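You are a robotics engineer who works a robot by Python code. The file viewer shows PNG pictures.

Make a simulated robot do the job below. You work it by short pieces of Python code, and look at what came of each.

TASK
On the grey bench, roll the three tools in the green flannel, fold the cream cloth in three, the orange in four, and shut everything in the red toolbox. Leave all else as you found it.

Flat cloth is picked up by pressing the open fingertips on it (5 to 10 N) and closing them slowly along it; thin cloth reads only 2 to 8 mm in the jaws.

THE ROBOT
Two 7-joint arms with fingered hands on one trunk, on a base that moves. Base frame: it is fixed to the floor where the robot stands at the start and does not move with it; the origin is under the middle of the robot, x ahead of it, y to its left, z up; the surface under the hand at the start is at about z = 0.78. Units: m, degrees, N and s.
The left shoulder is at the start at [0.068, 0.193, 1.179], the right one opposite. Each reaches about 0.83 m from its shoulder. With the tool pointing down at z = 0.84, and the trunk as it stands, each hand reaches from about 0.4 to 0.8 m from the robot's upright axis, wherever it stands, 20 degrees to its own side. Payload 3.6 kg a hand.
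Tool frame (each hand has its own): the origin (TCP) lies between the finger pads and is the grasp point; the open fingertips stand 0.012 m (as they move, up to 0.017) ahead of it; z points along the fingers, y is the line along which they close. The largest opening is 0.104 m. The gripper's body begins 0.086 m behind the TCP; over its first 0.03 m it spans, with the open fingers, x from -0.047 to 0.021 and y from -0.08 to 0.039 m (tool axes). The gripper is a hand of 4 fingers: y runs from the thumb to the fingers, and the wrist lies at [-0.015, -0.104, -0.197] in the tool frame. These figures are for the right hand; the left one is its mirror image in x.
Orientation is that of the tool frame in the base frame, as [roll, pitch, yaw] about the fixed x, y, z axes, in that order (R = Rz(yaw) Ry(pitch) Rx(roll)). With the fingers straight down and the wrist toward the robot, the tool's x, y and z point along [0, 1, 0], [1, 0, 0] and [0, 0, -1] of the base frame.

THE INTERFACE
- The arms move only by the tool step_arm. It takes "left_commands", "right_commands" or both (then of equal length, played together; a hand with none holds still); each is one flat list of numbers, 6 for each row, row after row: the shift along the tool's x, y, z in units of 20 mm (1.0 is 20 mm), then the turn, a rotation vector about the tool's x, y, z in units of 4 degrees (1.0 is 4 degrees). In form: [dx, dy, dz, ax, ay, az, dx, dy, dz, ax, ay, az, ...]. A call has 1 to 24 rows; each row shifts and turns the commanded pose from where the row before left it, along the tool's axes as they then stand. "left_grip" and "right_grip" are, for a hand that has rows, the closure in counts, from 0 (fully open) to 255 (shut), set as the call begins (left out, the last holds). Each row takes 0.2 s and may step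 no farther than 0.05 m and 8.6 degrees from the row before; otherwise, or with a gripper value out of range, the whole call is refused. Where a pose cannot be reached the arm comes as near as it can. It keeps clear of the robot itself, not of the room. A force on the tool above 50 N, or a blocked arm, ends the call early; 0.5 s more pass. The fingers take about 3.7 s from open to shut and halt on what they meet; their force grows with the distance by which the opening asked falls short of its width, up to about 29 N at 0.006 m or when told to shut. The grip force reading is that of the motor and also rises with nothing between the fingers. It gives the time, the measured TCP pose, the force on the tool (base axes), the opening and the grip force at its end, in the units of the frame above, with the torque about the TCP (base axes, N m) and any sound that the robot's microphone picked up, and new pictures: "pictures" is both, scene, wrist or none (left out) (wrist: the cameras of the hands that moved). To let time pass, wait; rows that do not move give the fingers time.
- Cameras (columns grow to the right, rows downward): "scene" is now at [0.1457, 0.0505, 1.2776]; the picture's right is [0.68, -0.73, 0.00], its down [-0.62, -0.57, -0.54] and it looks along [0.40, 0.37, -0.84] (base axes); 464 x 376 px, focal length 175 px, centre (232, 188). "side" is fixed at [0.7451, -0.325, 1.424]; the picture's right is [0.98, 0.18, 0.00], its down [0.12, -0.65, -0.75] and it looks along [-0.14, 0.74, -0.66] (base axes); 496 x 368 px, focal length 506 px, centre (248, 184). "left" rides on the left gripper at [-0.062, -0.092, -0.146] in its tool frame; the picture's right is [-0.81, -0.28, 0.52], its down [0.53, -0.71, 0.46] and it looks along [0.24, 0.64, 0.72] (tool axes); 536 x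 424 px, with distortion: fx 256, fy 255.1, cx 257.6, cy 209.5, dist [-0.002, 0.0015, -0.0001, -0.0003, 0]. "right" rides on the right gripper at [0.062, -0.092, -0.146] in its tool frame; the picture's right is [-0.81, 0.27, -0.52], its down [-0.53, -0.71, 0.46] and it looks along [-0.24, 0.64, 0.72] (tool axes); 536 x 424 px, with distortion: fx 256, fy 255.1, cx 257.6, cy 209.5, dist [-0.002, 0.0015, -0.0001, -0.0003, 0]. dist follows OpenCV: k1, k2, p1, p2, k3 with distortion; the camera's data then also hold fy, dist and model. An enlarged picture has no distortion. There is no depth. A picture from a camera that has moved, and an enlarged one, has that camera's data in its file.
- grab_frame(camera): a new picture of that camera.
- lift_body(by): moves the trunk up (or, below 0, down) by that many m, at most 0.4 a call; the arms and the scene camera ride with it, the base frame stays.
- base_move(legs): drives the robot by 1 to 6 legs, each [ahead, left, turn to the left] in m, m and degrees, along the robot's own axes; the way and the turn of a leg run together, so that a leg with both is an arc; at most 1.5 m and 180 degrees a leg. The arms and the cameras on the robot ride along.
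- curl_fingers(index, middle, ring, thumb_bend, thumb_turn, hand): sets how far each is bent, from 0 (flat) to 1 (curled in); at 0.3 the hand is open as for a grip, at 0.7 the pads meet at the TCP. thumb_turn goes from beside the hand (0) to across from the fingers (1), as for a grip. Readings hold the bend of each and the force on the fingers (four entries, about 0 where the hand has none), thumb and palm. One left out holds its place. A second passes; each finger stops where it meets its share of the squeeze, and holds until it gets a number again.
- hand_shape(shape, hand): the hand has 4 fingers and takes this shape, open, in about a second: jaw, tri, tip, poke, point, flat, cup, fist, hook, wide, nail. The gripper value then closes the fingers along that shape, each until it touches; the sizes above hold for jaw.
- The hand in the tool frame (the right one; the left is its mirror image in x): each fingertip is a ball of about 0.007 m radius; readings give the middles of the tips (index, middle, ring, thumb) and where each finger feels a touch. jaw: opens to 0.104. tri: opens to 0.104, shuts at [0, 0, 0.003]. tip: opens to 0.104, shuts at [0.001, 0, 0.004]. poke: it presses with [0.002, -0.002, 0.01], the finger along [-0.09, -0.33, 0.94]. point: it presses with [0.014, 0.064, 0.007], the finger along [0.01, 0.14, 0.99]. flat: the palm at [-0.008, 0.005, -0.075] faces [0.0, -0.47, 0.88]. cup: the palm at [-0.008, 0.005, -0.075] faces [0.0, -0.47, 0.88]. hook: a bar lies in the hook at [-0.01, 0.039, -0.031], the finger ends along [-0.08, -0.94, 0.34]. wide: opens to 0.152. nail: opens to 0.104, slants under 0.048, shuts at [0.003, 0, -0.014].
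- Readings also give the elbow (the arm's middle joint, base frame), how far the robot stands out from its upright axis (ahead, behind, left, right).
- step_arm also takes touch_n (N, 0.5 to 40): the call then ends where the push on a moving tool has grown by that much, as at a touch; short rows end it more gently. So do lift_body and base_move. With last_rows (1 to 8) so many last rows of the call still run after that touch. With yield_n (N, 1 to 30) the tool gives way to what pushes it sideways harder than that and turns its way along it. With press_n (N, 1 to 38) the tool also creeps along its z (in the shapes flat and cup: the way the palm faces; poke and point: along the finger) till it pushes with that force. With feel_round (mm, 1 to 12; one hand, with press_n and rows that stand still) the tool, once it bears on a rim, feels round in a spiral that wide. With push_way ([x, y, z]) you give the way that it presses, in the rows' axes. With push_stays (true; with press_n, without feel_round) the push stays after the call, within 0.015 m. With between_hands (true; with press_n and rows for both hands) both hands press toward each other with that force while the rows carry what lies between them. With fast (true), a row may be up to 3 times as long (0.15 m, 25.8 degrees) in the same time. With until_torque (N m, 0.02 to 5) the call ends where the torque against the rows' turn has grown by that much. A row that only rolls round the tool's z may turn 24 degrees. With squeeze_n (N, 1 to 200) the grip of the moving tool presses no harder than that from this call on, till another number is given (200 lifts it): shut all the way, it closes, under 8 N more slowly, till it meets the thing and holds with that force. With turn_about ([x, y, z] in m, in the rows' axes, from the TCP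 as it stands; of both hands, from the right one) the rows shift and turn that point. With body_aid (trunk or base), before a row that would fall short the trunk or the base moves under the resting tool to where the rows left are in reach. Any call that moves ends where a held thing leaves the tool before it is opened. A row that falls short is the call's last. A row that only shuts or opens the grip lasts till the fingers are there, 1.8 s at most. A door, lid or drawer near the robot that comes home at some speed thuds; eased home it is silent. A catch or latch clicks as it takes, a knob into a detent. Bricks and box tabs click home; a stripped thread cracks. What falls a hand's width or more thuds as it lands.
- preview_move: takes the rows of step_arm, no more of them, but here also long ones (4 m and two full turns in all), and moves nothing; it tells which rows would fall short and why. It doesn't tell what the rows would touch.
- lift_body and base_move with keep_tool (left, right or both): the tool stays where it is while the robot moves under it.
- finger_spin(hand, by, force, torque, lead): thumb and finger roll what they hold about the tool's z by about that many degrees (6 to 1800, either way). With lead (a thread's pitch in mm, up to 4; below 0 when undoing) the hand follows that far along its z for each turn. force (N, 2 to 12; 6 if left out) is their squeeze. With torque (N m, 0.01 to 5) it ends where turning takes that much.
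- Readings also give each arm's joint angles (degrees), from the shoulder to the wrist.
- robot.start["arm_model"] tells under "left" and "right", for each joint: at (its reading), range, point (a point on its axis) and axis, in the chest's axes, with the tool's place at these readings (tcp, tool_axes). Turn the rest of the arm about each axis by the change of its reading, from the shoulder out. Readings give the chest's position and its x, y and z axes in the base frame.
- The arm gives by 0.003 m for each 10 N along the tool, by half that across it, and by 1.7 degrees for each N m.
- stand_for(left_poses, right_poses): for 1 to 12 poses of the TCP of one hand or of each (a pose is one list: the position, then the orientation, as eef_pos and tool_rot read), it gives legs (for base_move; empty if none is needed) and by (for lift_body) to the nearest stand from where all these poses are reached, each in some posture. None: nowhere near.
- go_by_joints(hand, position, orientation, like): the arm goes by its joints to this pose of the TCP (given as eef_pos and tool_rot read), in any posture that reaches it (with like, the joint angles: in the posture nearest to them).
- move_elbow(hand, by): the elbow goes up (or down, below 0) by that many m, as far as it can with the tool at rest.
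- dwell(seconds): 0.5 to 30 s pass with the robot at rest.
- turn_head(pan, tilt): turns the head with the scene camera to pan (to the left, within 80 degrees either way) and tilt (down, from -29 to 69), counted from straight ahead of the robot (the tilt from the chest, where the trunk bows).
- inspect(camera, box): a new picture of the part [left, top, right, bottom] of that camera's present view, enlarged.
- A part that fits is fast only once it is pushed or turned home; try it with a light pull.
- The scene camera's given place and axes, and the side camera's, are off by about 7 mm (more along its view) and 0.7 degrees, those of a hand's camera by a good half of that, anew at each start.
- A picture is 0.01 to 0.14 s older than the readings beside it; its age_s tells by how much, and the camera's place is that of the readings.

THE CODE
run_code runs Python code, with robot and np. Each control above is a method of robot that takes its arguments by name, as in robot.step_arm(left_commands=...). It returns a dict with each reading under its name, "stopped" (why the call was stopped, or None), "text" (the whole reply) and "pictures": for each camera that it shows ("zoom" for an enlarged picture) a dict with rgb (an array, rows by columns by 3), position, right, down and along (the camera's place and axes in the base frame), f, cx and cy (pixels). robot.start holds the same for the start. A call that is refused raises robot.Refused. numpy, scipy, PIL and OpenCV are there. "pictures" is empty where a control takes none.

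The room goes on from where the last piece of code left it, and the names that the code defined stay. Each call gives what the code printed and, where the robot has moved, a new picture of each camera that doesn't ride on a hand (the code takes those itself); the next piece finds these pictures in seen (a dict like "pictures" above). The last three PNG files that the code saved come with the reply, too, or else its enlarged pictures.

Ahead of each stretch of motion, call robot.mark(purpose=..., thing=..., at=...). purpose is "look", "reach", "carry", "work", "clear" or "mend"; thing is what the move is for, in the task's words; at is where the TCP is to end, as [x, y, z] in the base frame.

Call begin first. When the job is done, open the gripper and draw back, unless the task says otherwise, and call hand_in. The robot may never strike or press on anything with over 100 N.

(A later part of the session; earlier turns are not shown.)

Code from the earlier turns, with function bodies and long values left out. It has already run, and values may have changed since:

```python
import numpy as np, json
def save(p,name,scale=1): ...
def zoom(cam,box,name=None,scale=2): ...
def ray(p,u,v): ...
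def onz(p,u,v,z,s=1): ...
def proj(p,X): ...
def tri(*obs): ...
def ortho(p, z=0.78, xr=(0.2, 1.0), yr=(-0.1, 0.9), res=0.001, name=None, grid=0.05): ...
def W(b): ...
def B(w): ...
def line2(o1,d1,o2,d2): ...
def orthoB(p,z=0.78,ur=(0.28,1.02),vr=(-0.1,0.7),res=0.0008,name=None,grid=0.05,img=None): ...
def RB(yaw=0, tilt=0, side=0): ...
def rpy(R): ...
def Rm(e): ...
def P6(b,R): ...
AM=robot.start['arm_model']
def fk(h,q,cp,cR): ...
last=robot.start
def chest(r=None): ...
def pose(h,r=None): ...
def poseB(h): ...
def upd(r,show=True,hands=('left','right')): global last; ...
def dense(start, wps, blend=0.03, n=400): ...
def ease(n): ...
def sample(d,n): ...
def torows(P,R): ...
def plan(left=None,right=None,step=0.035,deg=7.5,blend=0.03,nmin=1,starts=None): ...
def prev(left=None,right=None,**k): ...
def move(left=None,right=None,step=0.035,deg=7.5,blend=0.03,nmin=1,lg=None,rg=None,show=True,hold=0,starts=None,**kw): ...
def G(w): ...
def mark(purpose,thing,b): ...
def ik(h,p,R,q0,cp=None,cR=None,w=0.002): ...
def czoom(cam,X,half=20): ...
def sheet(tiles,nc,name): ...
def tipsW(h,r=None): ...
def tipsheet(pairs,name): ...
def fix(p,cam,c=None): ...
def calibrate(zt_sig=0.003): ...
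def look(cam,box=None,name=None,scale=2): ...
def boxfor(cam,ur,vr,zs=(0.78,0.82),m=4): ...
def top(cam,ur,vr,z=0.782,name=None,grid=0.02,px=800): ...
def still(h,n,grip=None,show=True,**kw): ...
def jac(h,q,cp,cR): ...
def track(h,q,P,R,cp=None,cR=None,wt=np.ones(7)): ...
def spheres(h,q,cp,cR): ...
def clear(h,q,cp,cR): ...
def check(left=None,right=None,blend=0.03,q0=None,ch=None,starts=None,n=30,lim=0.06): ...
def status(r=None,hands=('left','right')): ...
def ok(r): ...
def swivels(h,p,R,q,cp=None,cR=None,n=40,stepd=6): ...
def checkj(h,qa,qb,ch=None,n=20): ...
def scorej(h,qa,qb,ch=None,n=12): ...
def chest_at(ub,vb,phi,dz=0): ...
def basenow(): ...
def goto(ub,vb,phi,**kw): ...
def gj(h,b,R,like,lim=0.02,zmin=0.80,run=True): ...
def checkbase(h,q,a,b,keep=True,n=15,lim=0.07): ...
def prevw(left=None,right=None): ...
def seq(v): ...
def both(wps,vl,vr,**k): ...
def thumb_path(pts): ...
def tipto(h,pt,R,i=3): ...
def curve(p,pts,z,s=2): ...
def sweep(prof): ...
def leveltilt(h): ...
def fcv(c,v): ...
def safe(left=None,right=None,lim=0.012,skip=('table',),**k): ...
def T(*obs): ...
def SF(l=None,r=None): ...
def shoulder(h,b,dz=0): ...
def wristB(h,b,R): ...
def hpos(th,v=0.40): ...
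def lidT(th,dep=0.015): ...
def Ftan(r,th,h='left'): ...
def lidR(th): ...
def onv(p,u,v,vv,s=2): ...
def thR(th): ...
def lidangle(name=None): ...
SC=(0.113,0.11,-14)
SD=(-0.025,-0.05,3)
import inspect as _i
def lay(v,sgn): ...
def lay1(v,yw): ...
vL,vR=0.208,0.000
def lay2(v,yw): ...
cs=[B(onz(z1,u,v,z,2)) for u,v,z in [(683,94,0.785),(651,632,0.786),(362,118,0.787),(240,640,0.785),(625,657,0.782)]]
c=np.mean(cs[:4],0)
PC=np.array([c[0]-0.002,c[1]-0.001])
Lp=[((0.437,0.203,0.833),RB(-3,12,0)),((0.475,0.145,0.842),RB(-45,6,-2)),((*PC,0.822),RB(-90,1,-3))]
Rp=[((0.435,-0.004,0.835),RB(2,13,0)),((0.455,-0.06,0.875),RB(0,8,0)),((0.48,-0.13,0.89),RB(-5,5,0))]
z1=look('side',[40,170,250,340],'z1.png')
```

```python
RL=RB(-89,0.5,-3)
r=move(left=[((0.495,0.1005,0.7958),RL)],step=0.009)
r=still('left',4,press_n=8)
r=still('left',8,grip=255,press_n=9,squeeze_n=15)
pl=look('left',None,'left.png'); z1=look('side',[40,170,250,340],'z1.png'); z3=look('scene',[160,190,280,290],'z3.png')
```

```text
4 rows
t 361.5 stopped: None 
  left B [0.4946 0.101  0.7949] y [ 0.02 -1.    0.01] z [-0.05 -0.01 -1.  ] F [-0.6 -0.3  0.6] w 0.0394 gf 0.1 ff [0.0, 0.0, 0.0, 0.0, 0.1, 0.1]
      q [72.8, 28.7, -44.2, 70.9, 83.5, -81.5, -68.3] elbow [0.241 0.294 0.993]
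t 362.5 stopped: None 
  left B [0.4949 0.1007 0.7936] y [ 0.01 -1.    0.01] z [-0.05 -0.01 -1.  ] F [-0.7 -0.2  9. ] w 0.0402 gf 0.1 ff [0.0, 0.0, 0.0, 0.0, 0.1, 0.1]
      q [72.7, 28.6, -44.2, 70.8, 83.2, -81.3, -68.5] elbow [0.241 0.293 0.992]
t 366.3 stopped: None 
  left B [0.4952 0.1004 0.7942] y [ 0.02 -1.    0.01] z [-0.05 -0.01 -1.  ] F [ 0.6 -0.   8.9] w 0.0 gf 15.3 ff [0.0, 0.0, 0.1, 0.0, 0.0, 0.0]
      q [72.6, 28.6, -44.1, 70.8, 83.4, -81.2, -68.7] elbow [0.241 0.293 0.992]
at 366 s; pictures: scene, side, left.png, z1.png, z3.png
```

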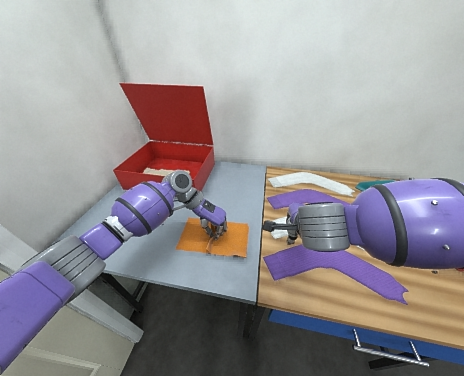

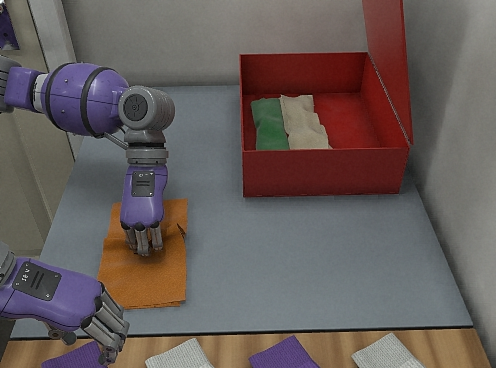

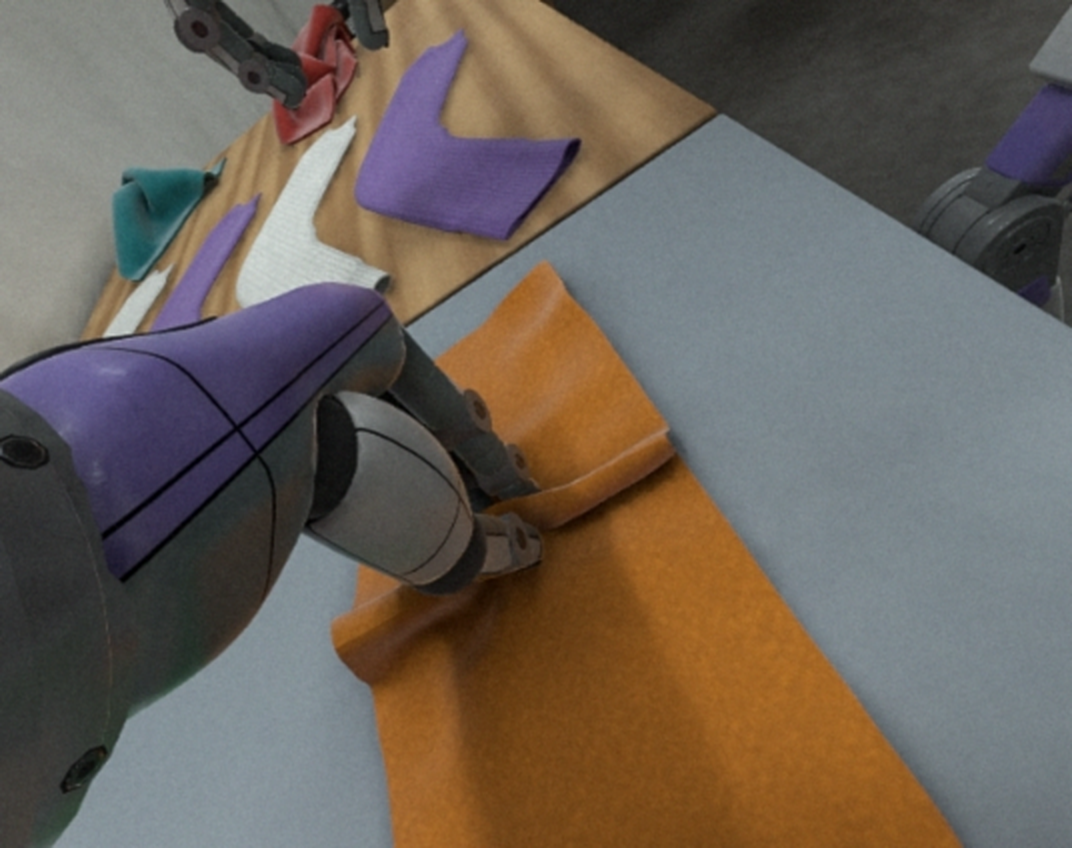

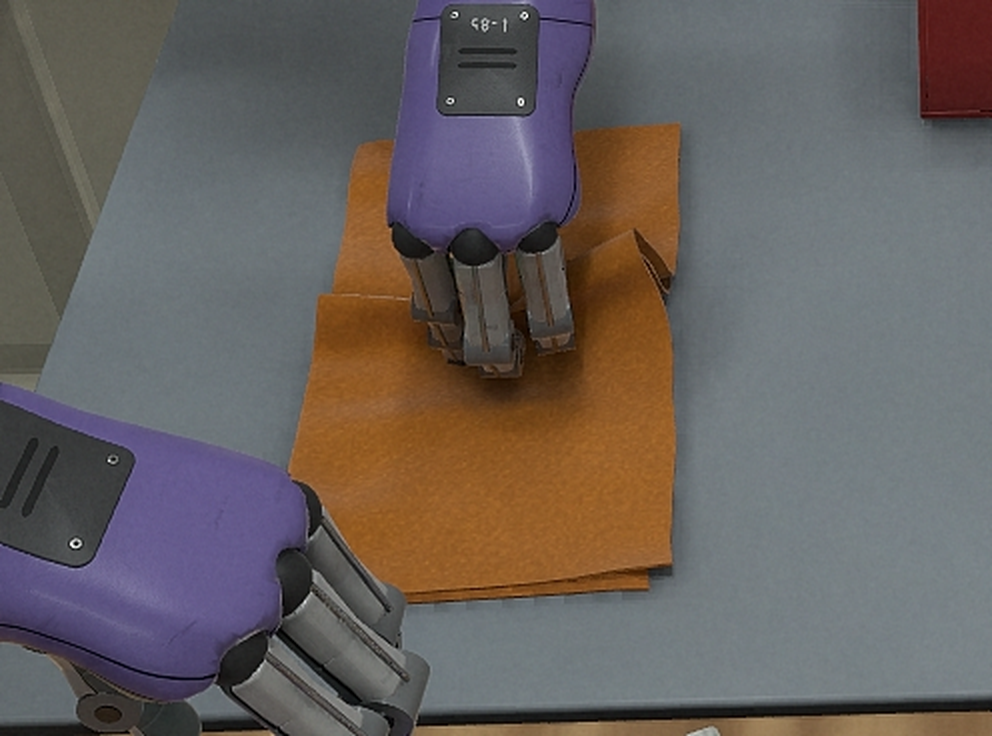

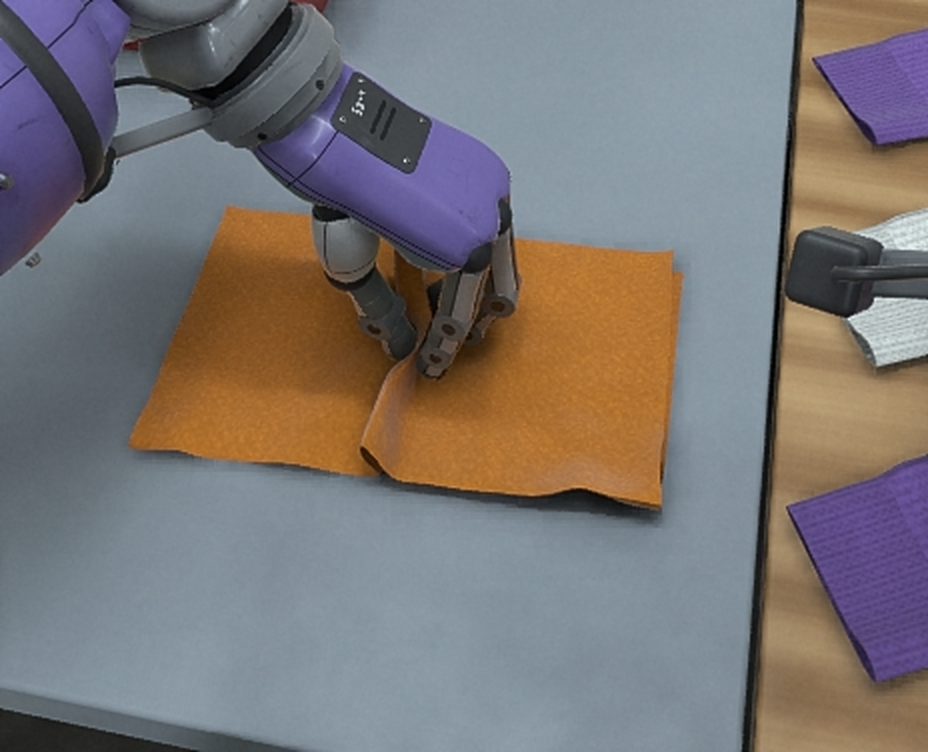

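```python
mark('work','orange cloth',(0.50,0.10,0.945))
Lp=[((0.496,0.1005,0.83),RB(-89,0.5,-2)),((0.503,0.103,0.945),RB(-85,0.5,0))]
print(check(left=Lp))
r=safe(left=Lp,step=0.018)
pl=look('left',None,'left.png'); z1=look('side',[40,130,250,300],'z1.png'); z3=look('scene',[150,160,280,270],'z3.png')
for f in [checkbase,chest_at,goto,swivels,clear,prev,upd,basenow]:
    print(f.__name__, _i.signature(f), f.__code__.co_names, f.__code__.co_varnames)
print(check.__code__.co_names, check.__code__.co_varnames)
print(SC,SD)
```

```text
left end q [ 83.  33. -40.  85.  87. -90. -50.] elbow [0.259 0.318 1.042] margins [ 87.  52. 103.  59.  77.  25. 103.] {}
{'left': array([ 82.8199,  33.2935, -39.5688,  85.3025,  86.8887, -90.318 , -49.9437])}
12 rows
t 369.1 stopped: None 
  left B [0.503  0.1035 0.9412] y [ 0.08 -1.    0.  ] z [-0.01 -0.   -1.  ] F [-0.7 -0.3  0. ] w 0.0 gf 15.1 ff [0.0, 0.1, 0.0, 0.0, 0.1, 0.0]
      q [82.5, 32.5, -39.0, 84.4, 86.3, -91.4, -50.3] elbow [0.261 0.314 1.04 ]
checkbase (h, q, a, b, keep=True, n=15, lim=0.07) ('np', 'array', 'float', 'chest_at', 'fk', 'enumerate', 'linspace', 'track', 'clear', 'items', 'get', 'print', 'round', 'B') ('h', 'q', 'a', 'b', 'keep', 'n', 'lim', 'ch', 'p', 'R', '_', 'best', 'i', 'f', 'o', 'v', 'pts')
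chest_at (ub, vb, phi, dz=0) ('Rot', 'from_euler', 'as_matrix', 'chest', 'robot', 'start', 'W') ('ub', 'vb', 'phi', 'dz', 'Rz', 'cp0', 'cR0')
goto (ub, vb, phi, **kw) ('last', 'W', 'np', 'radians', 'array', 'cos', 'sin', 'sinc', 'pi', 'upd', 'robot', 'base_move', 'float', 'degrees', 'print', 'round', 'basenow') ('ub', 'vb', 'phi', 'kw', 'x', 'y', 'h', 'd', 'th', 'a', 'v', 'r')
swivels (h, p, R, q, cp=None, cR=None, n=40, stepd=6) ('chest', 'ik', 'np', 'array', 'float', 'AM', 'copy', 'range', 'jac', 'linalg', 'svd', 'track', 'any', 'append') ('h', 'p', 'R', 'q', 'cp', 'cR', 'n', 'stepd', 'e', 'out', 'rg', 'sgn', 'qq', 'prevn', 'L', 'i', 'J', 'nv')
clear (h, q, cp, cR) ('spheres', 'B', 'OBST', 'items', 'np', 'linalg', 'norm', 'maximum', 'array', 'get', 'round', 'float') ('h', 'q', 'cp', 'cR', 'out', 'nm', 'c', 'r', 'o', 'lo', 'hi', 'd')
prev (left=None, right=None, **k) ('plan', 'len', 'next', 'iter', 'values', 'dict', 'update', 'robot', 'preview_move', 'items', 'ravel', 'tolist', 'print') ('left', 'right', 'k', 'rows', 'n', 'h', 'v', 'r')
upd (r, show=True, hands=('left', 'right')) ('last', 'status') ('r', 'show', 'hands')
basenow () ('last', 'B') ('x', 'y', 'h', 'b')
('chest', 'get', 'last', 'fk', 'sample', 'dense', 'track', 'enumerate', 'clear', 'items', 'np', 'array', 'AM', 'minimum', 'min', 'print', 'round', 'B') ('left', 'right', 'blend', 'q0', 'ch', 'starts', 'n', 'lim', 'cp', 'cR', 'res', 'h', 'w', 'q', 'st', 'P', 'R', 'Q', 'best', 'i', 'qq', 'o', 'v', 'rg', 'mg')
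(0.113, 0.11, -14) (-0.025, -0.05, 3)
at 370 s; pictures: scene, side, left.png, z1.png, z3.png
```

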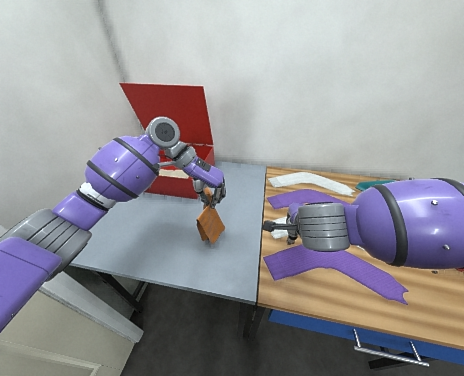

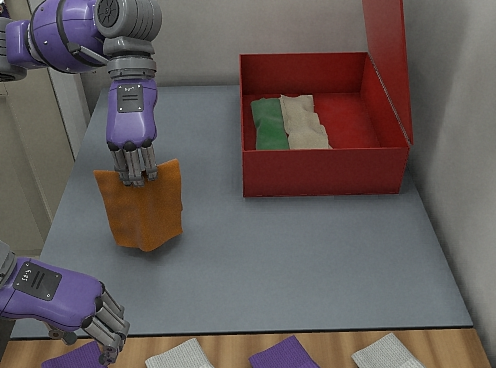

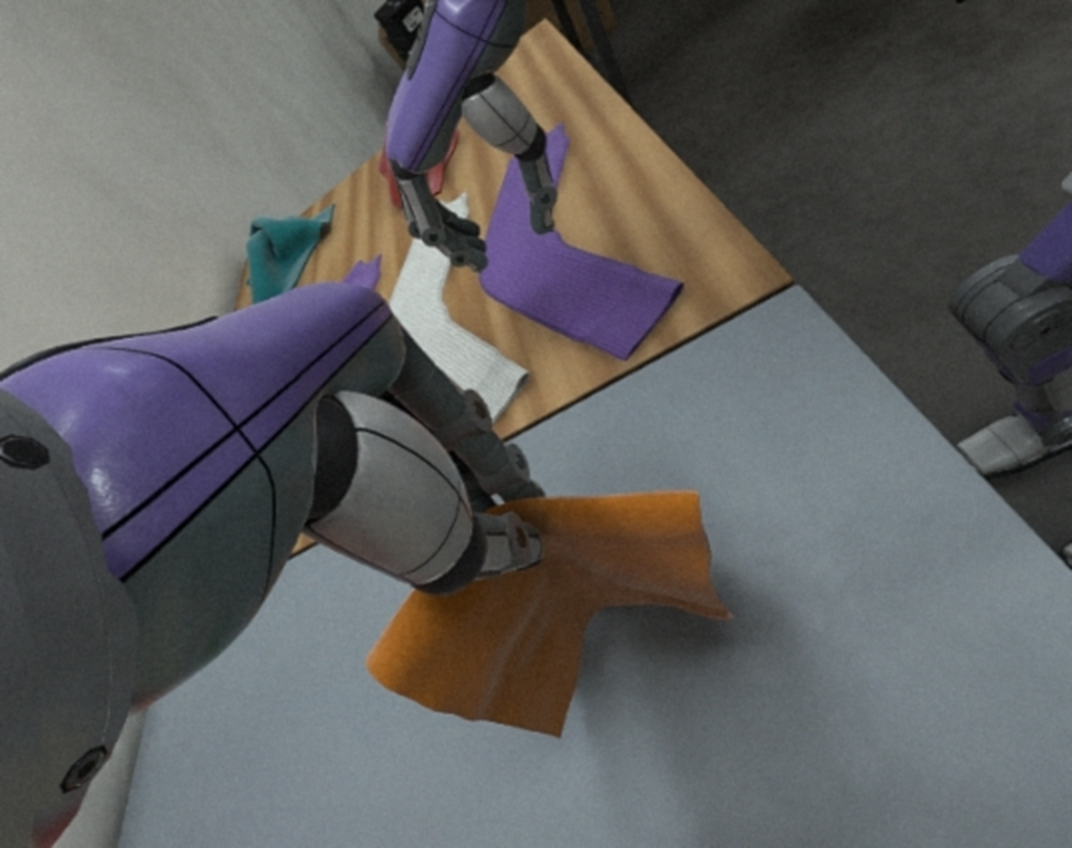

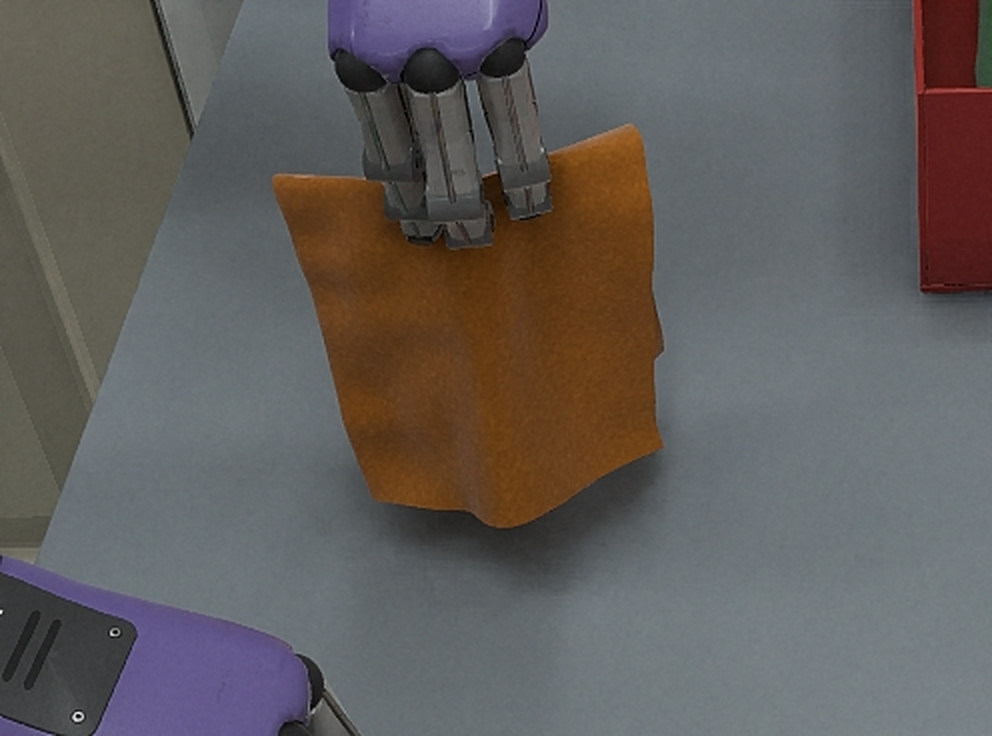

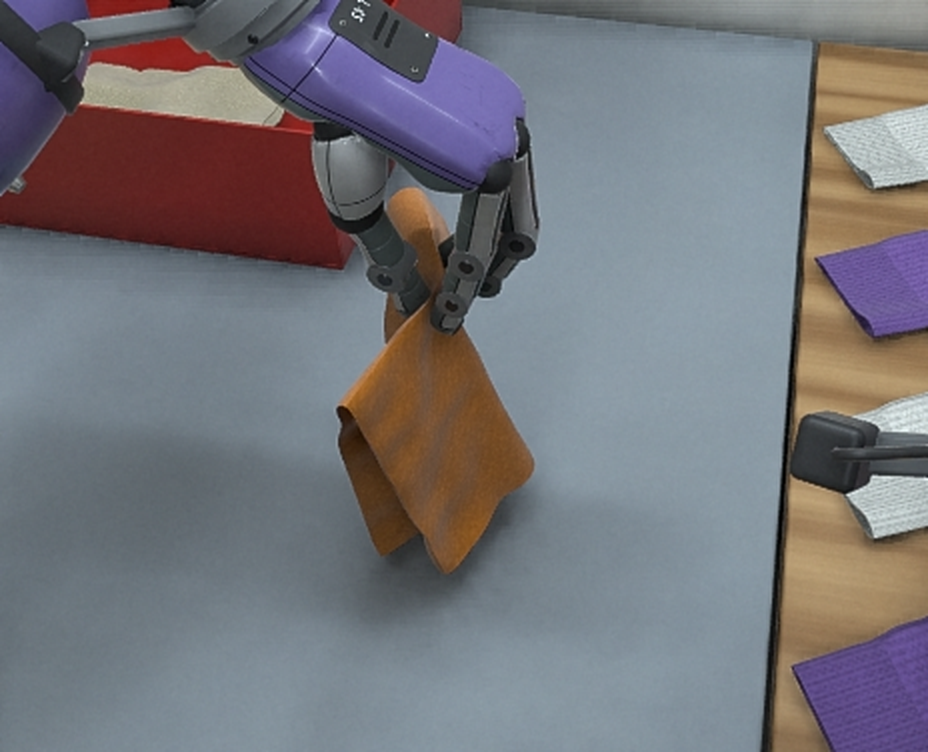

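```python
p0,R0=poseB('left')
for nm,o in [('keel',((z1,503,526),(z3,535,468))),('fin near',((z1,375,498),(z3,450,573))),('th near',((pl,733,617),(z3,385,555))),('th far',((pl,562,737),(z1,664,348))),('crest near',((z1,275,176),(z3,340,407),(pl,697,492))),('crest far',((z1,630,126),(z3,410,190),(pl,370,662)))]:
    x,e=T(*o); print(nm,x,e,'tool',np.round(R0.T@(x-p0),3))
print(last['base'] if 'base' in last else [k for k in last.keys()])
```

```text
keel [0.5123 0.0653 0.8193] [0.0003, 0.0003] tool [-0.     0.039  0.122]
fin near [0.4579 0.0948 0.8025] [0.0001, 0.0001] tool [-0.044 -0.005  0.139]
th near [0.4616 0.1285 0.8014] [0.0003, 0.0003] tool [-0.031 -0.036  0.14 ]
th far [0.5618 0.1572 0.8169] [0.0013, 0.0013] tool [ 0.073 -0.035  0.123]
crest near [0.4415 0.1237 0.9368] [0.0006, 0.0018, 0.0016] tool [-0.053 -0.037  0.005]
crest far [0.5641 0.1346 0.9463] [0.0007, 0.0009, 0.0003] tool [ 0.067 -0.013 -0.006]
['stopped', 'text', 't', 'left_eef_pos', 'left_tool_rot', 'left_contact_force', 'left_torque', 'left_width', 'left_finger_force', 'left_shape', 'left_bend', 'left_finger forces', 'left_fingertips', 'left_joint angles', 'left_elbow', 'right_eef_pos', 'right_tool_rot', 'right_contact_force', 'right_torque', 'right_width', 'right_finger_force', 'right_shape', 'right_bend', 'right_finger forces', 'right_fingertips', 'right_joint angles', 'right_elbow', "left joints allow a turn about the tool's z of", 'trunk travel left (down, up)', 'robot x, y, heading', 'stands out', 'chest position', 'chest axes', 'head pan, tilt', 'stops so far', 'pictures']
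at 370 s; pictures: none, as the robot has not moved
```

```python
print(basenow())
bn=basenow()
def ride(xy,a,b):
    d=np.array(xy)-np.array(a[:2]); th=np.radians(b[2]-a[2])
    return np.array(b[:2])+np.array([[np.cos(th),-np.sin(th)],[np.sin(th),np.cos(th)]])@d
chC=chest_at(*SC)
for tgt in [(0.77,0.16),(0.77,0.24),(0.765,0.312)]:
    pre=ride(tgt,SC,bn); print('=== tgt',tgt,'pre',np.round(pre,3))
    Lp=[((*pre,1.05),RB(3+bn[2]-SC[2],5,0))]
    qe=check(left=Lp)['left']
    checkbase('left',qe,bn,SC,keep=False)
    L2=[((0.765,0.312,1.05),RB(3,5,0)),((0.765,0.312,0.93),RB(3,3,0)),((0.80,0.312,0.905),RB(3,3,0)),((0.893,0.312,0.806),RB(3,3,0))]
    try:
        check(left=L2,q0={'left':qe},ch=chC)
    except Exception as e:
        print('err',repr(e))
```

```text
(np.float64(-0.02295849987945689), np.float64(-0.05114965574942785), 3.5999999999999996)
=== tgt (0.77, 0.16) pre [0.588 0.195]
left end q [ 95.  36. -33.  71.  81. -88. -34.] elbow [0.275 0.333 1.101] margins [ 75.  55. 108.  60.  78.  24. 122.] {}
left after base: q [ 95.  36. -33.  71.  81. -88. -34.] tcp [0.771 0.158 1.054] elbow [0.513 0.384 1.104] {}
left end q [   10.   809.  -346.  -615. -3758. -1401. -1706.] elbow [0.329 0.576 1.173] margins [ -714. -1457.  -236.  -794. -3594. -1534. -1534.] {'door': (-0.018, 'knuck', 26), 'frame': (-0.045, 'upper', 30), 'wallL': (0.02, 'upper', 30), 'bR': (0.052, 'knuck', 24), 'lid1': (0.047, 'knuck', 22), 'lid2': (0.044, 'hand', 22), 'lid3': (0.033, 'fore', 22)}
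=== tgt (0.77, 0.24) pre [0.564 0.271]
left end q [ 94.  43. -30.  69.  85. -91. -41.] elbow [0.247 0.366 1.105] margins [ 76.  55. 108.  60.  77.  24. 122.] {}
left after base: q [ 94.  43. -30.  69.  85. -91. -41.] tcp [0.77  0.238 1.054] elbow [0.496 0.423 1.108] {'lid3': (0.054, 'knuck', 14)}
left end q [ -982. -1526. -4497.   905. -1392. -1034.  -332.] elbow [ 0.161 -0.024  1.145] margins [ -937. -2062. -4350.  -761. -1462. -1350.  -746.] {'door': (-0.045, 'fore', 28), 'frame': (-0.052, 'upper', 29), 'lever': (-0.047, 'fore', 28), 'wallL': (0.009, 'upper', 29), 'bR': (0.054, 'knuck', 22), 'lid1': (0.043, 'knuck', 21), 'lid2': (0.041, 'hand', 21), 'lid3': (0.031, 'fore', 21)}
=== tgt (0.765, 0.312) pre [0.537 0.339]
left end q [ 93.  50. -27.  64.  89. -95. -49.] elbow [0.223 0.389 1.112] margins [ 77.  55. 108.  60.  74.  20. 122.] {'frame': (0.057, 'fore', 30)}
left after base: q [ 93.  50. -27.  64.  89. -95. -49.] tcp [0.765 0.31  1.054] elbow [0.48  0.453 1.115] {'frame': (0.058, 'fore', 1), 'lid3': (0.059, 'knuck', 14)}
left end q [ -186.   403.  -184.  -696. -2686.  -367.  2155.] elbow [0.424 0.452 1.352] margins [ -223.  -501.  -385.  -698. -2522.  -908. -1983.] {'door': (-0.037, 'upper', 26), 'frame': (-0.048, 'upper', 26), 'wallL': (-0.034, 'hand', 30), 'table': (0.005, 'knuck', 29), 'bF': (0.054, 'knuck', 27), 'bR': (0.051, 'knuck', 23), 'lid1': (0.045, 'knuck', 19), 'lid2': (0.043, 'hand', 19), 'lid3': (0.03, 'fore', 22)}
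at 370 s; pictures: none, as the robot has not moved
```

```python
def eq(p,yaw,tilt,st=SC):
    xy=ride(p[:2],st,bn); return ((*xy,p[2]),RB(yaw+bn[2]-st[2],tilt,0))
for tl in [3,10,18]:
    print('--- tilt',tl)
    Lp=[eq((0.765,0.312,1.05),3,5),eq((0.765,0.312,0.93),3,3),eq((0.80,0.312,0.905),3,3),eq((0.893,0.312,0.806),3,tl)]
    _=prev(Lp,None,step=0.06,deg=15)
print(last['trunk travel left (down, up)'],last['chest position'])
```

```text
--- tilt 3
13 rows: left hand would fall short: row 10, 11, 12, 13 (row 10: the arm is stretched; short by 0.014 m and 0.0 degrees; no clear posture reaches the last pose from here; it does with the base 0.1 m ahead and 0.0 to the left and the trunk moved by -0.15; with body_aid the robot looks for a place from which the rows are in reach)
left fingertips at the last pose, as now bent (base frame): [[0.57, 0.493, 0.802], [0.581, 0.506, 0.802], [0.589, 0.523, 0.806], [0.563, 0.508, 0.803]]
--- tilt 10
13 rows: left hand would fall short: row 10, 11, 12, 13 (row 10: the arm is stretched; short by 0.014 m and 1.0 degrees; no clear posture reaches the last pose from here; it does with the base 0.1 m ahead and 0.0 to the left and the trunk moved by -0.15; with body_aid the robot looks for a place from which the rows are in reach)
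left fingertips at the last pose, as now bent (base frame): [[0.571, 0.492, 0.802], [0.582, 0.505, 0.803], [0.589, 0.523, 0.806], [0.564, 0.508, 0.801]]
--- tilt 18
13 rows: left hand would fall short: row 10, 11, 12, 13 (row 10: the arm is stretched; short by 0.015 m and 1.0 degrees; the last pose is in reach with the trunk moved by -0.3 m; with body_aid the robot looks for a place from which the rows are in reach)
left fingertips at the last pose, as now bent (base frame): [[0.571, 0.492, 0.803], [0.582, 0.505, 0.804], [0.589, 0.523, 0.806], [0.564, 0.507, 0.8]]
[-0.41, 0.126] [0.0355, -0.0383, 1.1863]
at 370 s; pictures: scene, side
```

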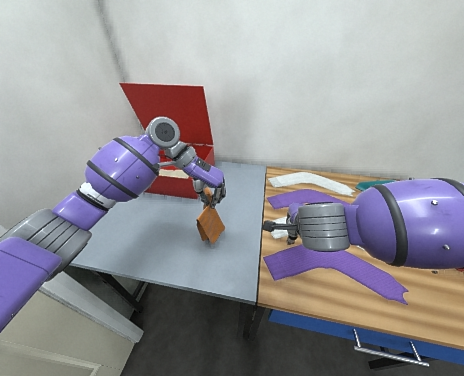

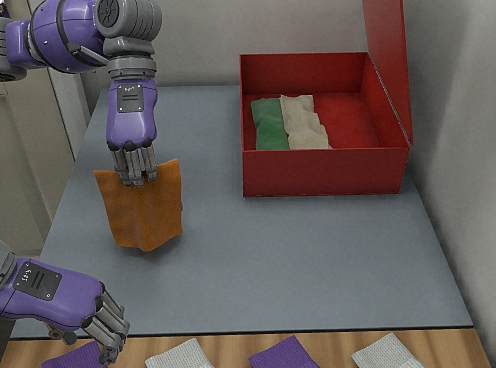

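```python
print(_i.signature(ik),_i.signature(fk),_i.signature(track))
print({k:(np.round(v,3).tolist() if not isinstance(v,(dict,str)) else v) for k,v in AM['left'].items()} if isinstance(AM['left'],dict) else AM['left'])
import io,contextlib,re
def reach(p,yaw,tilt,st=SC):
    Lp=[eq((0.74,p[1],0.95),yaw,tilt,st),eq(p,yaw,tilt,st)]
    with contextlib.redirect_stdout(io.StringIO()):
        r=prev(Lp,None,step=0.05,deg=15)
    return r['text'].split('\n')[0][:230]
for tl in [3,15,25,35]:
    for u in [0.83,0.85,0.87,0.89]:
        print(tl,u,reach((u,0.312,0.806),0,tl))
```

```text
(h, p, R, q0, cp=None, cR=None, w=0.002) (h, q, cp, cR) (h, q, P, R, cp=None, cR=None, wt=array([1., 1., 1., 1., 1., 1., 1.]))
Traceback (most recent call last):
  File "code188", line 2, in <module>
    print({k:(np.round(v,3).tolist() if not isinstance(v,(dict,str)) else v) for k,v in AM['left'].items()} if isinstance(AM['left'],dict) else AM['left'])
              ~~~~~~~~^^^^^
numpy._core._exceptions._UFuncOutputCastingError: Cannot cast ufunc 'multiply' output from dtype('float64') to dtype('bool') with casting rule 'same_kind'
at 370 s; pictures: none, as the robot has not moved
```

```python
print(robot.start['arm_model']['left'])
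import io,contextlib,re
def reach(p,yaw,tilt,st=SC):
    Lp=[eq((0.74,p[1],0.95),yaw,tilt,st),eq(p,yaw,tilt,st)]
    with contextlib.redirect_stdout(io.StringIO()):
        r=prev(Lp,None,step=0.05,deg=15)
    return r['text'].split('\n')[0][:260]
for tl in [3,15,25,35]:
    for u in [0.83,0.85,0.87,0.89]:
        print(tl,u,reach((u,0.312,0.806),0,tl))
```

```text
{'at': [-26.23, 59.79, 67.95, 120.99, 78.39, -70.77, 2.66], 'range': [[-66.0, 170.0], [-23.0, 147.0], [-147.0, 147.0], [2.0, 144.0], [-164.0, 164.0], [-115.0, 115.0], [-172.0, 172.0]], 'point': [[0.02, 0.1246, 0.0], [0.02, 0.1926, 0.0], [-0.0008, 0.2735, -0.0423], [-0.0293, 0.4758, -0.1247], [0.0407, 0.5003, -0.0626], [0.1791, 0.4915, 0.0757], [0.2286, 0.4913, 0.0517]], 'axis': [[0.0, -1.0, 0.0], [0.897, 0.0, -0.4419], [0.2224, -0.8642, 0.4514], [0.6881, -0.1889, -0.7006], [-0.7066, 0.045, -0.7062], [-0.023, -0.9989, -0.0406], [-0.9005, 0.0031, 0.4349]], 'slides': [False, False, False, False, False, False, False], 'tcp': [0.3621, 0.4758, -0.052], 'tool_axes': [[0.0029, 1.0, -0.0011], [0.8893, -0.002, 0.4574], [0.4574, -0.0023, -0.8893]]}
3 0.83 left hand would fall short: row 10, 11 (row 10: the arm is stretched; short by 0.025 m and 0.0 degrees; the last pose is in reach with the trunk moved by -0.1 m; with body_aid the robot looks for a place from which the rows are in reach)
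3 0.85 left hand would fall short: row 10, 11, 12 (row 10: the arm is stretched; short by 0.025 m and 0.0 degrees; the last pose is in reach with the trunk moved by -0.15 m; with body_aid the robot looks for a place from which the rows are in reach)
3 0.87 left hand would fall short: row 9, 10, 11, 12 (row 9: the arm is stretched; short by 0.009 m and 0.0 degrees; the last pose is in reach with the trunk moved by -0.25 m; with body_aid the robot looks for a place from which the rows are in reach)
3 0.89 left hand would fall short: row 9, 10, 11, 12 (row 9: the arm is stretched; short by 0.026 m and 0.0 degrees; no clear posture reaches the last pose from here; it does with the base 0.1 m ahead and 0.0 to the left and the trunk moved by -0.15; with body_aid th
15 0.83 left hand would fall short: row 9, 10, 11 (row 9: the arm is stretched; short by 0.01 m and 0.0 degrees; the last pose is in reach with the trunk moved by -0.1 m; with body_aid the robot looks for a place from which the rows are in reach)
15 0.85 left hand would fall short: row 10, 11, 12 (row 10: the arm is stretched; short by 0.032 m and 0.0 degrees; the last pose is in reach with the trunk moved by -0.15 m; with body_aid the robot looks for a place from which the rows are in reach)
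15 0.87 left hand would fall short: row 9, 10, 11, 12 (row 9: the arm is stretched; short by 0.016 m and 0.0 degrees; the last pose is in reach with the trunk moved by -0.25 m; with body_aid the robot looks for a place from which the rows are in reach)
15 0.89 left hand would fall short: row 9, 10, 11, 12 (row 9: the arm is stretched; short by 0.033 m and 0.0 degrees; no clear posture reaches the last pose from here; it does with the base 0.1 m ahead and 0.0 to the left and the trunk moved by -0.15; with body_aid th
25 0.83 left hand would fall short: row 9, 10, 11 (row 9: the arm is stretched; short by 0.023 m and 0.0 degrees; the last pose is in reach with the trunk moved by -0.15 m; with body_aid the robot looks for a place from which the rows are in reach)
25 0.85 left hand would fall short: row 9, 10, 11, 12 (row 9: the arm is stretched; short by 0.011 m and 0.0 degrees; the last pose is in reach with the trunk moved by -0.2 m; with body_aid the robot looks for a place from which the rows are in reach)
25 0.87 left hand would fall short: row 9, 10, 11, 12 (row 9: the arm is stretched; short by 0.027 m and 0.0 degrees; the last pose is in reach with the trunk moved by -0.25 m; with body_aid the robot looks for a place from which the rows are in reach)
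25 0.89 left hand would fall short: row 9, 10, 11, 12 (row 9: the arm is stretched; short by 0.043 m and 0.0 degrees; the last pose is in reach with the trunk moved by -0.35 m; with body_aid the robot looks for a place from which the rows are in reach)
35 0.83 left hand would fall short: row 9, 10, 11 (row 9: the arm is stretched; short by 0.038 m and 0.0 degrees; the last pose is in reach with the trunk moved by -0.15 m; with body_aid the robot looks for a place from which the rows are in reach)
35 0.85 left hand would fall short: row 9, 10, 11, 12 (row 9: the arm is stretched; short by 0.026 m and 0.0 degrees; the last pose is in reach with the trunk moved by -0.2 m; with body_aid the robot looks for a place from which the rows are in reach)
35 0.87 left hand would fall short: row 9, 10, 11, 12 (row 9: the arm is stretched; short by 0.04 m and 0.0 degrees; the last pose is in reach with the trunk moved by -0.25 m; with body_aid the robot looks for a place from which the rows are in reach)
35 0.89 left hand would fall short: row 8, 9, 10, 11, 12 (row 8: the arm is stretched; short by 0.007 m and 0.0 degrees; the last pose is in reach with the trunk moved by -0.35 m; with body_aid the robot looks for a place from which the rows are in reach)
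at 370 s; pictures: scene, side
```

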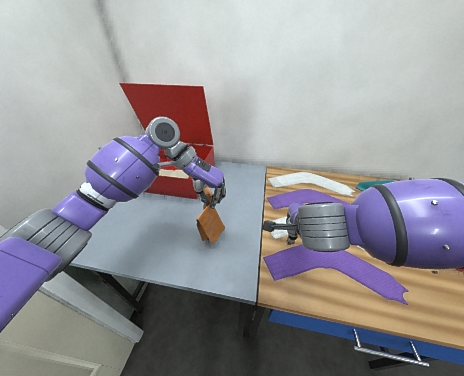

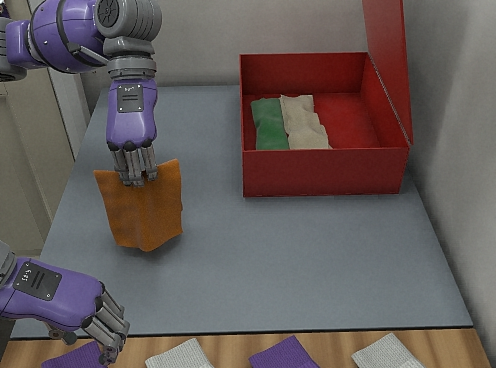

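```python
cp,cR=chest()
sh=cp+cR@np.array([0.02,0.1926,0]); print('shoulder B',B(sh), 'axes',np.round(cR,3))
q=np.array(last['left_joint angles'],float)
for tl in [3,15,35]:
    for u in [0.80,0.83,0.86,0.89]:
        p,R=eq((u,0.312,0.806),0,tl)
        pw=W(np.array(p)); 
        wr=pw+R@np.array([0.015,-0.104,-0.197])
        print(tl,u,np.round(p,3),'wrist',np.round(B(wr),3),'d',round(np.linalg.norm(wr-sh),3))
print(np.round(RB(17.6,35,0),3))
p,R=eq((0.83,0.312,0.806),0,35)
r=prev([eq((0.74,0.312,0.95),0,35),(p,R)],None,step=0.05,deg=15)
```

```text
shoulder B [0.0334 0.1487 1.1771] axes [[ 0.858 -0.257  0.445]
 [ 0.228  0.966  0.118]
 [-0.46   0.     0.888]]
3 0.8 [0.571 0.349 0.806] wrist [0.521 0.454 0.997] d 0.603
3 0.83 [0.599 0.358 0.806] wrist [0.55  0.463 0.997] d 0.631
3 0.86 [0.628 0.367 0.806] wrist [0.579 0.472 0.997] d 0.659
3 0.89 [0.657 0.376 0.806] wrist [0.607 0.482 0.997] d 0.687
15 0.8 [0.571 0.349 0.806] wrist [0.5   0.485 0.969] d 0.612
15 0.83 [0.599 0.358 0.806] wrist [0.529 0.494 0.969] d 0.639
15 0.86 [0.628 0.367 0.806] wrist [0.558 0.503 0.969] d 0.666
15 0.89 [0.657 0.376 0.806] wrist [0.586 0.512 0.969] d 0.694
35 0.8 [0.571 0.349 0.806] wrist [0.474 0.523 0.907] d 0.638
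35 0.83 [0.599 0.358 0.806] wrist [0.502 0.532 0.907] d 0.663
35 0.86 [0.628 0.367 0.806] wrist [0.531 0.541 0.907] d 0.689
35 0.89 [0.657 0.376 0.806] wrist [0.559 0.55  0.907] d 0.715
[[ 0.702  0.587  0.402]
 [ 0.712 -0.568 -0.413]
 [-0.014  0.576 -0.817]]
11 rows: left hand would fall short: row 9, 10, 11 (row 9: the arm is stretched; short by 0.038 m and 0.0 degrees; the last pose is in reach with the trunk moved by -0.15 m; with body_aid the robot looks for a place from which the rows are in reach)
left fingertips at the last pose, as now bent (base frame): [[0.516, 0.461, 0.805], [0.527, 0.473, 0.805], [0.535, 0.491, 0.806], [0.511, 0.475, 0.798]]
at 370 s; pictures: scene, side
```

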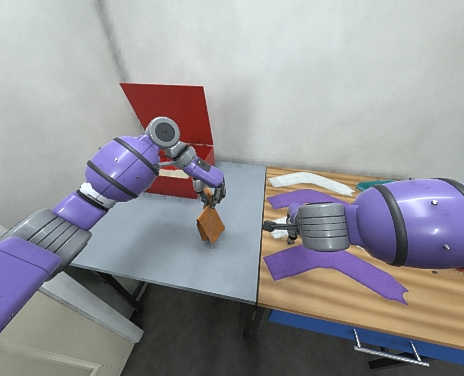

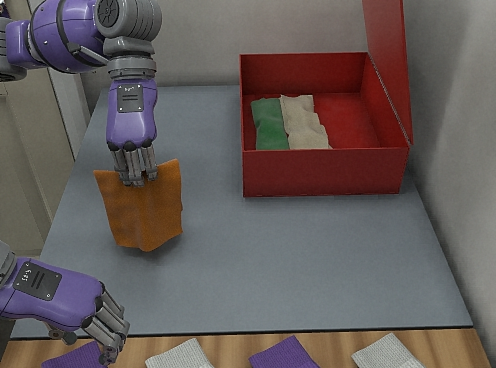

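```python
import types,dis
mine=set('ps pc pl pr f nm p u v z1 z2 z3 PL PR RL RR Lp Rp r PL2 PR2 n_ f_ m_ vL vR lay qe lay1 lay2 PC cs c p0 R0 x e o bn ride chC tgt pre L2 eq tl reach cp cR sh q pw wr R io re'.split())
def globs(co):
    s={i.argval for i in dis.get_instructions(co) if i.opname=='LOAD_GLOBAL'}
    for k in co.co_consts:
        if isinstance(k,types.CodeType): s|=globs(k)
    return s
for n_f,fn in list(globals().items()):
    if isinstance(fn,types.FunctionType) and fn.__globals__ is globals():
        hit=globs(fn.__code__)&mine
        if hit: print(n_f,hit)
print(globs(RB.__code__))
```

```text
RB {'R0'}
sweep {'RR', 'RL'}
eq {'bn', 'ride'}
reach {'io', 'eq'}
{'Rot', 'CB', 'R0'}
at 370 s; pictures: none, as the robot has not moved
```

```python
R0=np.array([[0,1,0],[1,0,0],[0,0,-1]],float)
print(np.round(RB(-8,-1,-5),2))
print(np.round(RB(-85,0.5,0),2)); print(np.round(pose('left')[1],2))
for tl in [0,8]:
    for u in [0.87,0.89,0.90]:
        print(tl,u,reach((u,0.312,0.806),3,tl))
for tgt in [(0.77,0.16),(0.77,0.24),(0.765,0.312)]:
    pre=ride(tgt,SC,bn); print('=== tgt',tgt,'pre',np.round(pre,3))
    Lp=[((*pre,1.05),RB(3+bn[2]-SC[2],5,0))]
    qe=check(left=Lp)['left']
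    checkbase('left',qe,bn,SC,keep=False)
    L2=[((0.765,0.312,1.05),RB(3,5,0)),((0.765,0.312,0.93),RB(3,3,0)),((0.80,0.312,0.905),RB(3,3,0)),((0.885,0.312,0.806),RB(3,3,0))]
    check(left=L2,q0={'left':qe},ch=chC)
```

```text
[[-0.06  1.   -0.01]
 [ 0.99  0.06 -0.09]
 [-0.09 -0.02 -1.  ]]
[[ 0.96  0.28  0.  ]
 [ 0.28 -0.96 -0.01]
 [ 0.    0.01 -1.  ]]
[[ 0.96  0.28 -0.01]
 [ 0.28 -0.96 -0.01]
 [-0.01  0.   -1.  ]]
0 0.87 every row is in reach
0 0.89 every row is in reach
0 0.9 every row is in reach
8 0.87 every row is in reach
8 0.89 every row is in reach
8 0.9 every row is in reach
=== tgt (0.77, 0.16) pre [0.588 0.195]
left end q [  91.   32.  -39.   97.   30. -102.   49.] elbow [0.28  0.315 1.077] margins [ 79.  55. 108.  42.  78.  13. 122.] {}
left after base: q [  91.   32.  -39.   97.   30. -102.   49.] tcp [0.771 0.158 1.054] elbow [0.512 0.365 1.08 ] {}
left end q [ 79.  32. -36.  47.  32. -50.  23.] elbow [0.486 0.37  1.028] margins [ 79.  55. 108.  41. 122.  13. 123.] {'bR': (0.04, 'cam', 30), 'bB': (0.031, 'knuck', 30), 'lid0': (0.018, 'knuck', 30), 'lid1': (0.043, 'hand', 28)}
=== tgt (0.77, 0.24) pre [0.564 0.271]
left end q [ 87.  44. -33. 101.  36. -98.  44.] elbow [0.237 0.364 1.077] margins [ 83.  55. 108.  40.  78.  17. 122.] {'lever': (0.055, 'upper', 19)}
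left after base: q [ 87.  44. -33. 101.  36. -98.  44.] tcp [0.77  0.238 1.054] elbow [0.486 0.425 1.08 ] {}
left end q [ 79.  32. -36.  47.  33. -50.  23.] elbow [0.486 0.371 1.029] margins [ 83.  55. 111.  41. 122.  17. 128.] {'bR': (0.04, 'cam', 30), 'bB': (0.031, 'knuck', 30), 'lid0': (0.018, 'knuck', 30), 'lid1': (0.043, 'hand', 28)}
=== tgt (0.765, 0.312) pre [0.537 0.339]
left end q [ 81.  54. -28. 102.  43. -93.  39.] elbow [0.192 0.402 1.083] margins [ 87.  55. 108.  39.  78.  22. 122.] {'lever': (0.031, 'upper', 20)}
left after base: q [ 81.  54. -28. 102.  43. -93.  39.] tcp [0.765 0.31  1.054] elbow [0.454 0.474 1.086] {'door': (0.066, 'upper', 4), 'frame': (0.037, 'upper', 7), 'lever': (0.035, 'upper', 2)}
left end q [ 79.  32. -37.  47.  33. -50.  23.] elbow [0.486 0.371 1.029] margins [ 89.  55. 110.  41. 121.  22. 130.] {'bR': (0.04, 'cam', 30), 'bB': (0.031, 'knuck', 30), 'lid0': (0.018, 'knuck', 30), 'lid1': (0.043, 'hand', 28)}
at 370 s; pictures: scene, side
```

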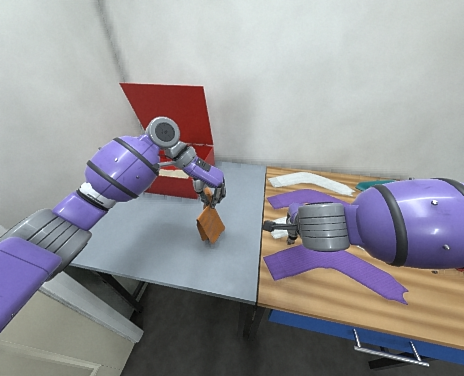

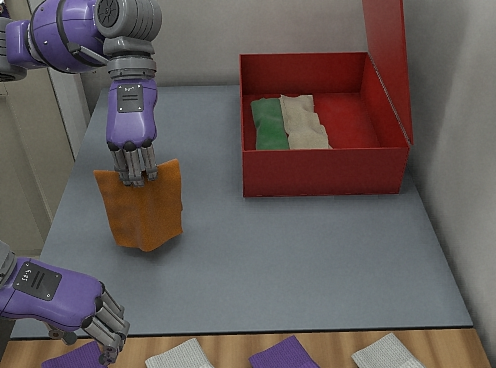

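```python
pre=ride((0.768,0.23),SC,bn)
Lp=[((*pre,1.052),RB(3+bn[2]-SC[2],5,0))]
mark('carry','orange cloth',(0.89,0.312,0.806))
r=safe(left=Lp,deg=7,lim=0.03)
q=np.array(last['left_joint angles'],float)
checkbase('left',q,basenow(),SC,keep=False)
checkbase('right',np.array(last['right_joint angles'],float),basenow(),SC,keep=False)
pl=look('left',None,'left.png')
```

```text
19 rows
t 374.4 stopped: None 
  left B [0.5644 0.2619 1.0523] y [0.93 0.36 0.09] z [ 0.09  0.03 -1.  ] F [-0.7 -0.3  0. ] w 0.0 gf 15.2 ff [0.0, 0.0, 0.1, 0.0, 0.1, 0.0]
      q [87.1, 42.4, -33.9, 101.7, 35.5, -99.3, 45.1] elbow [0.242 0.36  1.076]
left after base: q [ 87.  42. -34. 102.  36. -99.  45.] tcp [0.768 0.229 1.056] elbow [0.489 0.419 1.079] {}
right after base: q [ 121.   40. -115.  124. -144.   77.  -74.] tcp [ 0.571 -0.12   0.893] elbow [ 0.337 -0.332  1.184] {}
at 375 s; pictures: scene, side, left.png
```

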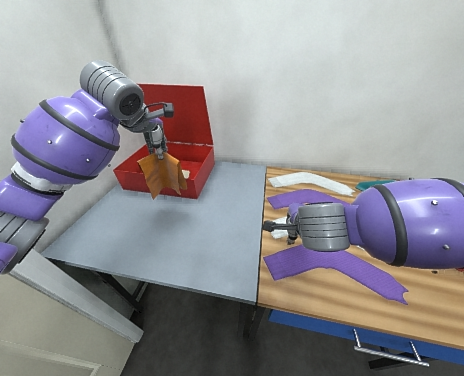

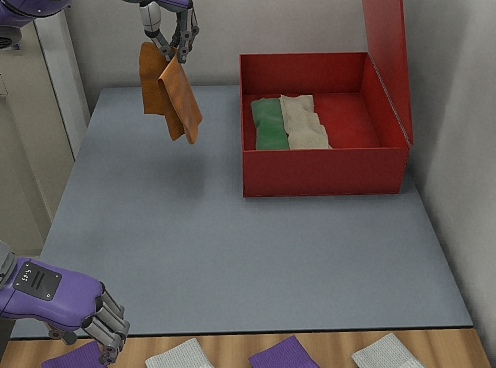

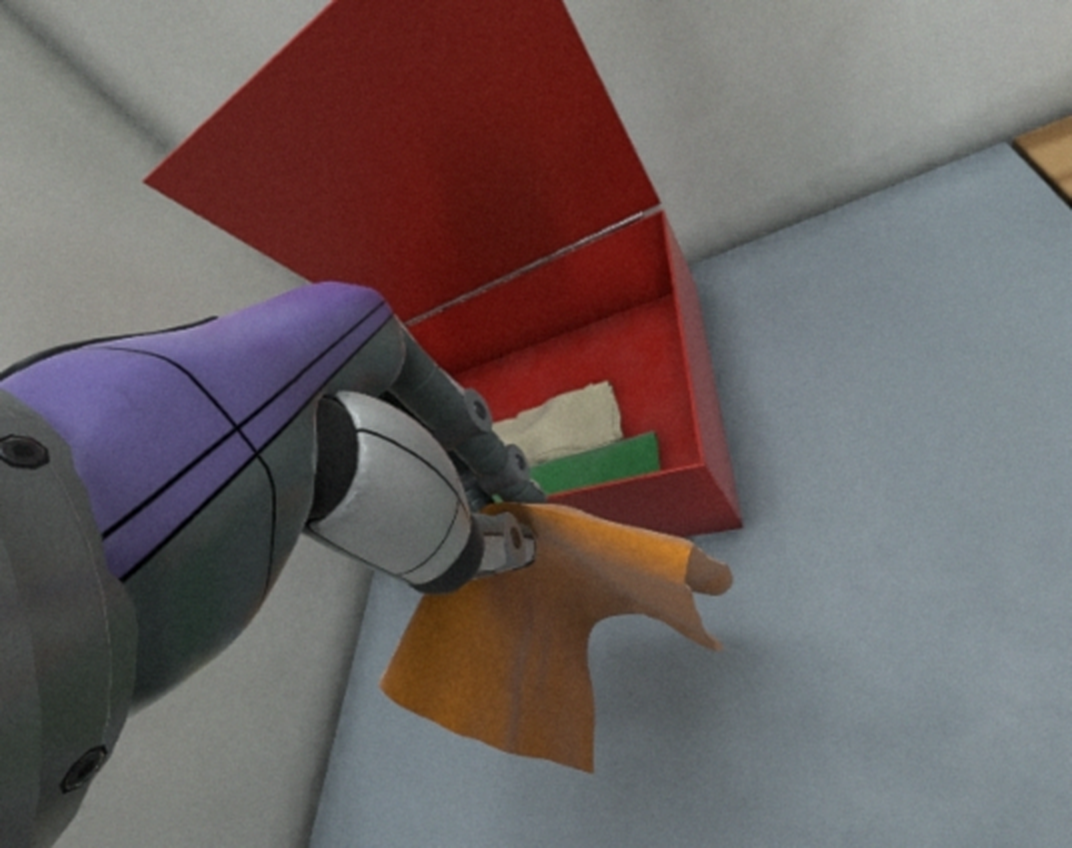

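```python
r=goto(*SC)
pl=look('left',None,'left.png'); z1=look('side',[220,0,420,160],'z1.png'); pc=look('scene',None,'scene.png')
```

```text
t 377.3 stopped: None 
  left B [0.763  0.2289 1.0529] y [0.99 0.06 0.09] z [ 0.09  0.   -1.  ] F [-0.8 -0.   0. ] w 0.0 gf 14.9 ff [0.0, 0.0, 0.1, 0.0, 0.1, 0.0]
      q [87.1, 42.4, -33.9, 101.7, 35.5, -99.3, 45.0] elbow [0.487 0.42  1.076]
  right B [ 0.5646 -0.1195  0.8893] y [ 0.92 -0.38  0.09] z [ 0.08 -0.03 -1.  ] F [-0.6 -0.3  0. ] w 0.0359 gf 0.1 ff [0.0, 0.1, 0.0, 0.0, 0.1, 0.1]
      q [121.1, 40.4, -115.0, 123.9, -143.9, 76.9, -74.1] elbow [ 0.331 -0.33   1.181]
base [  0.11    0.112 -14.3  ]
at 378 s; pictures: scene, side, left.png, z1.png, scene.png
```

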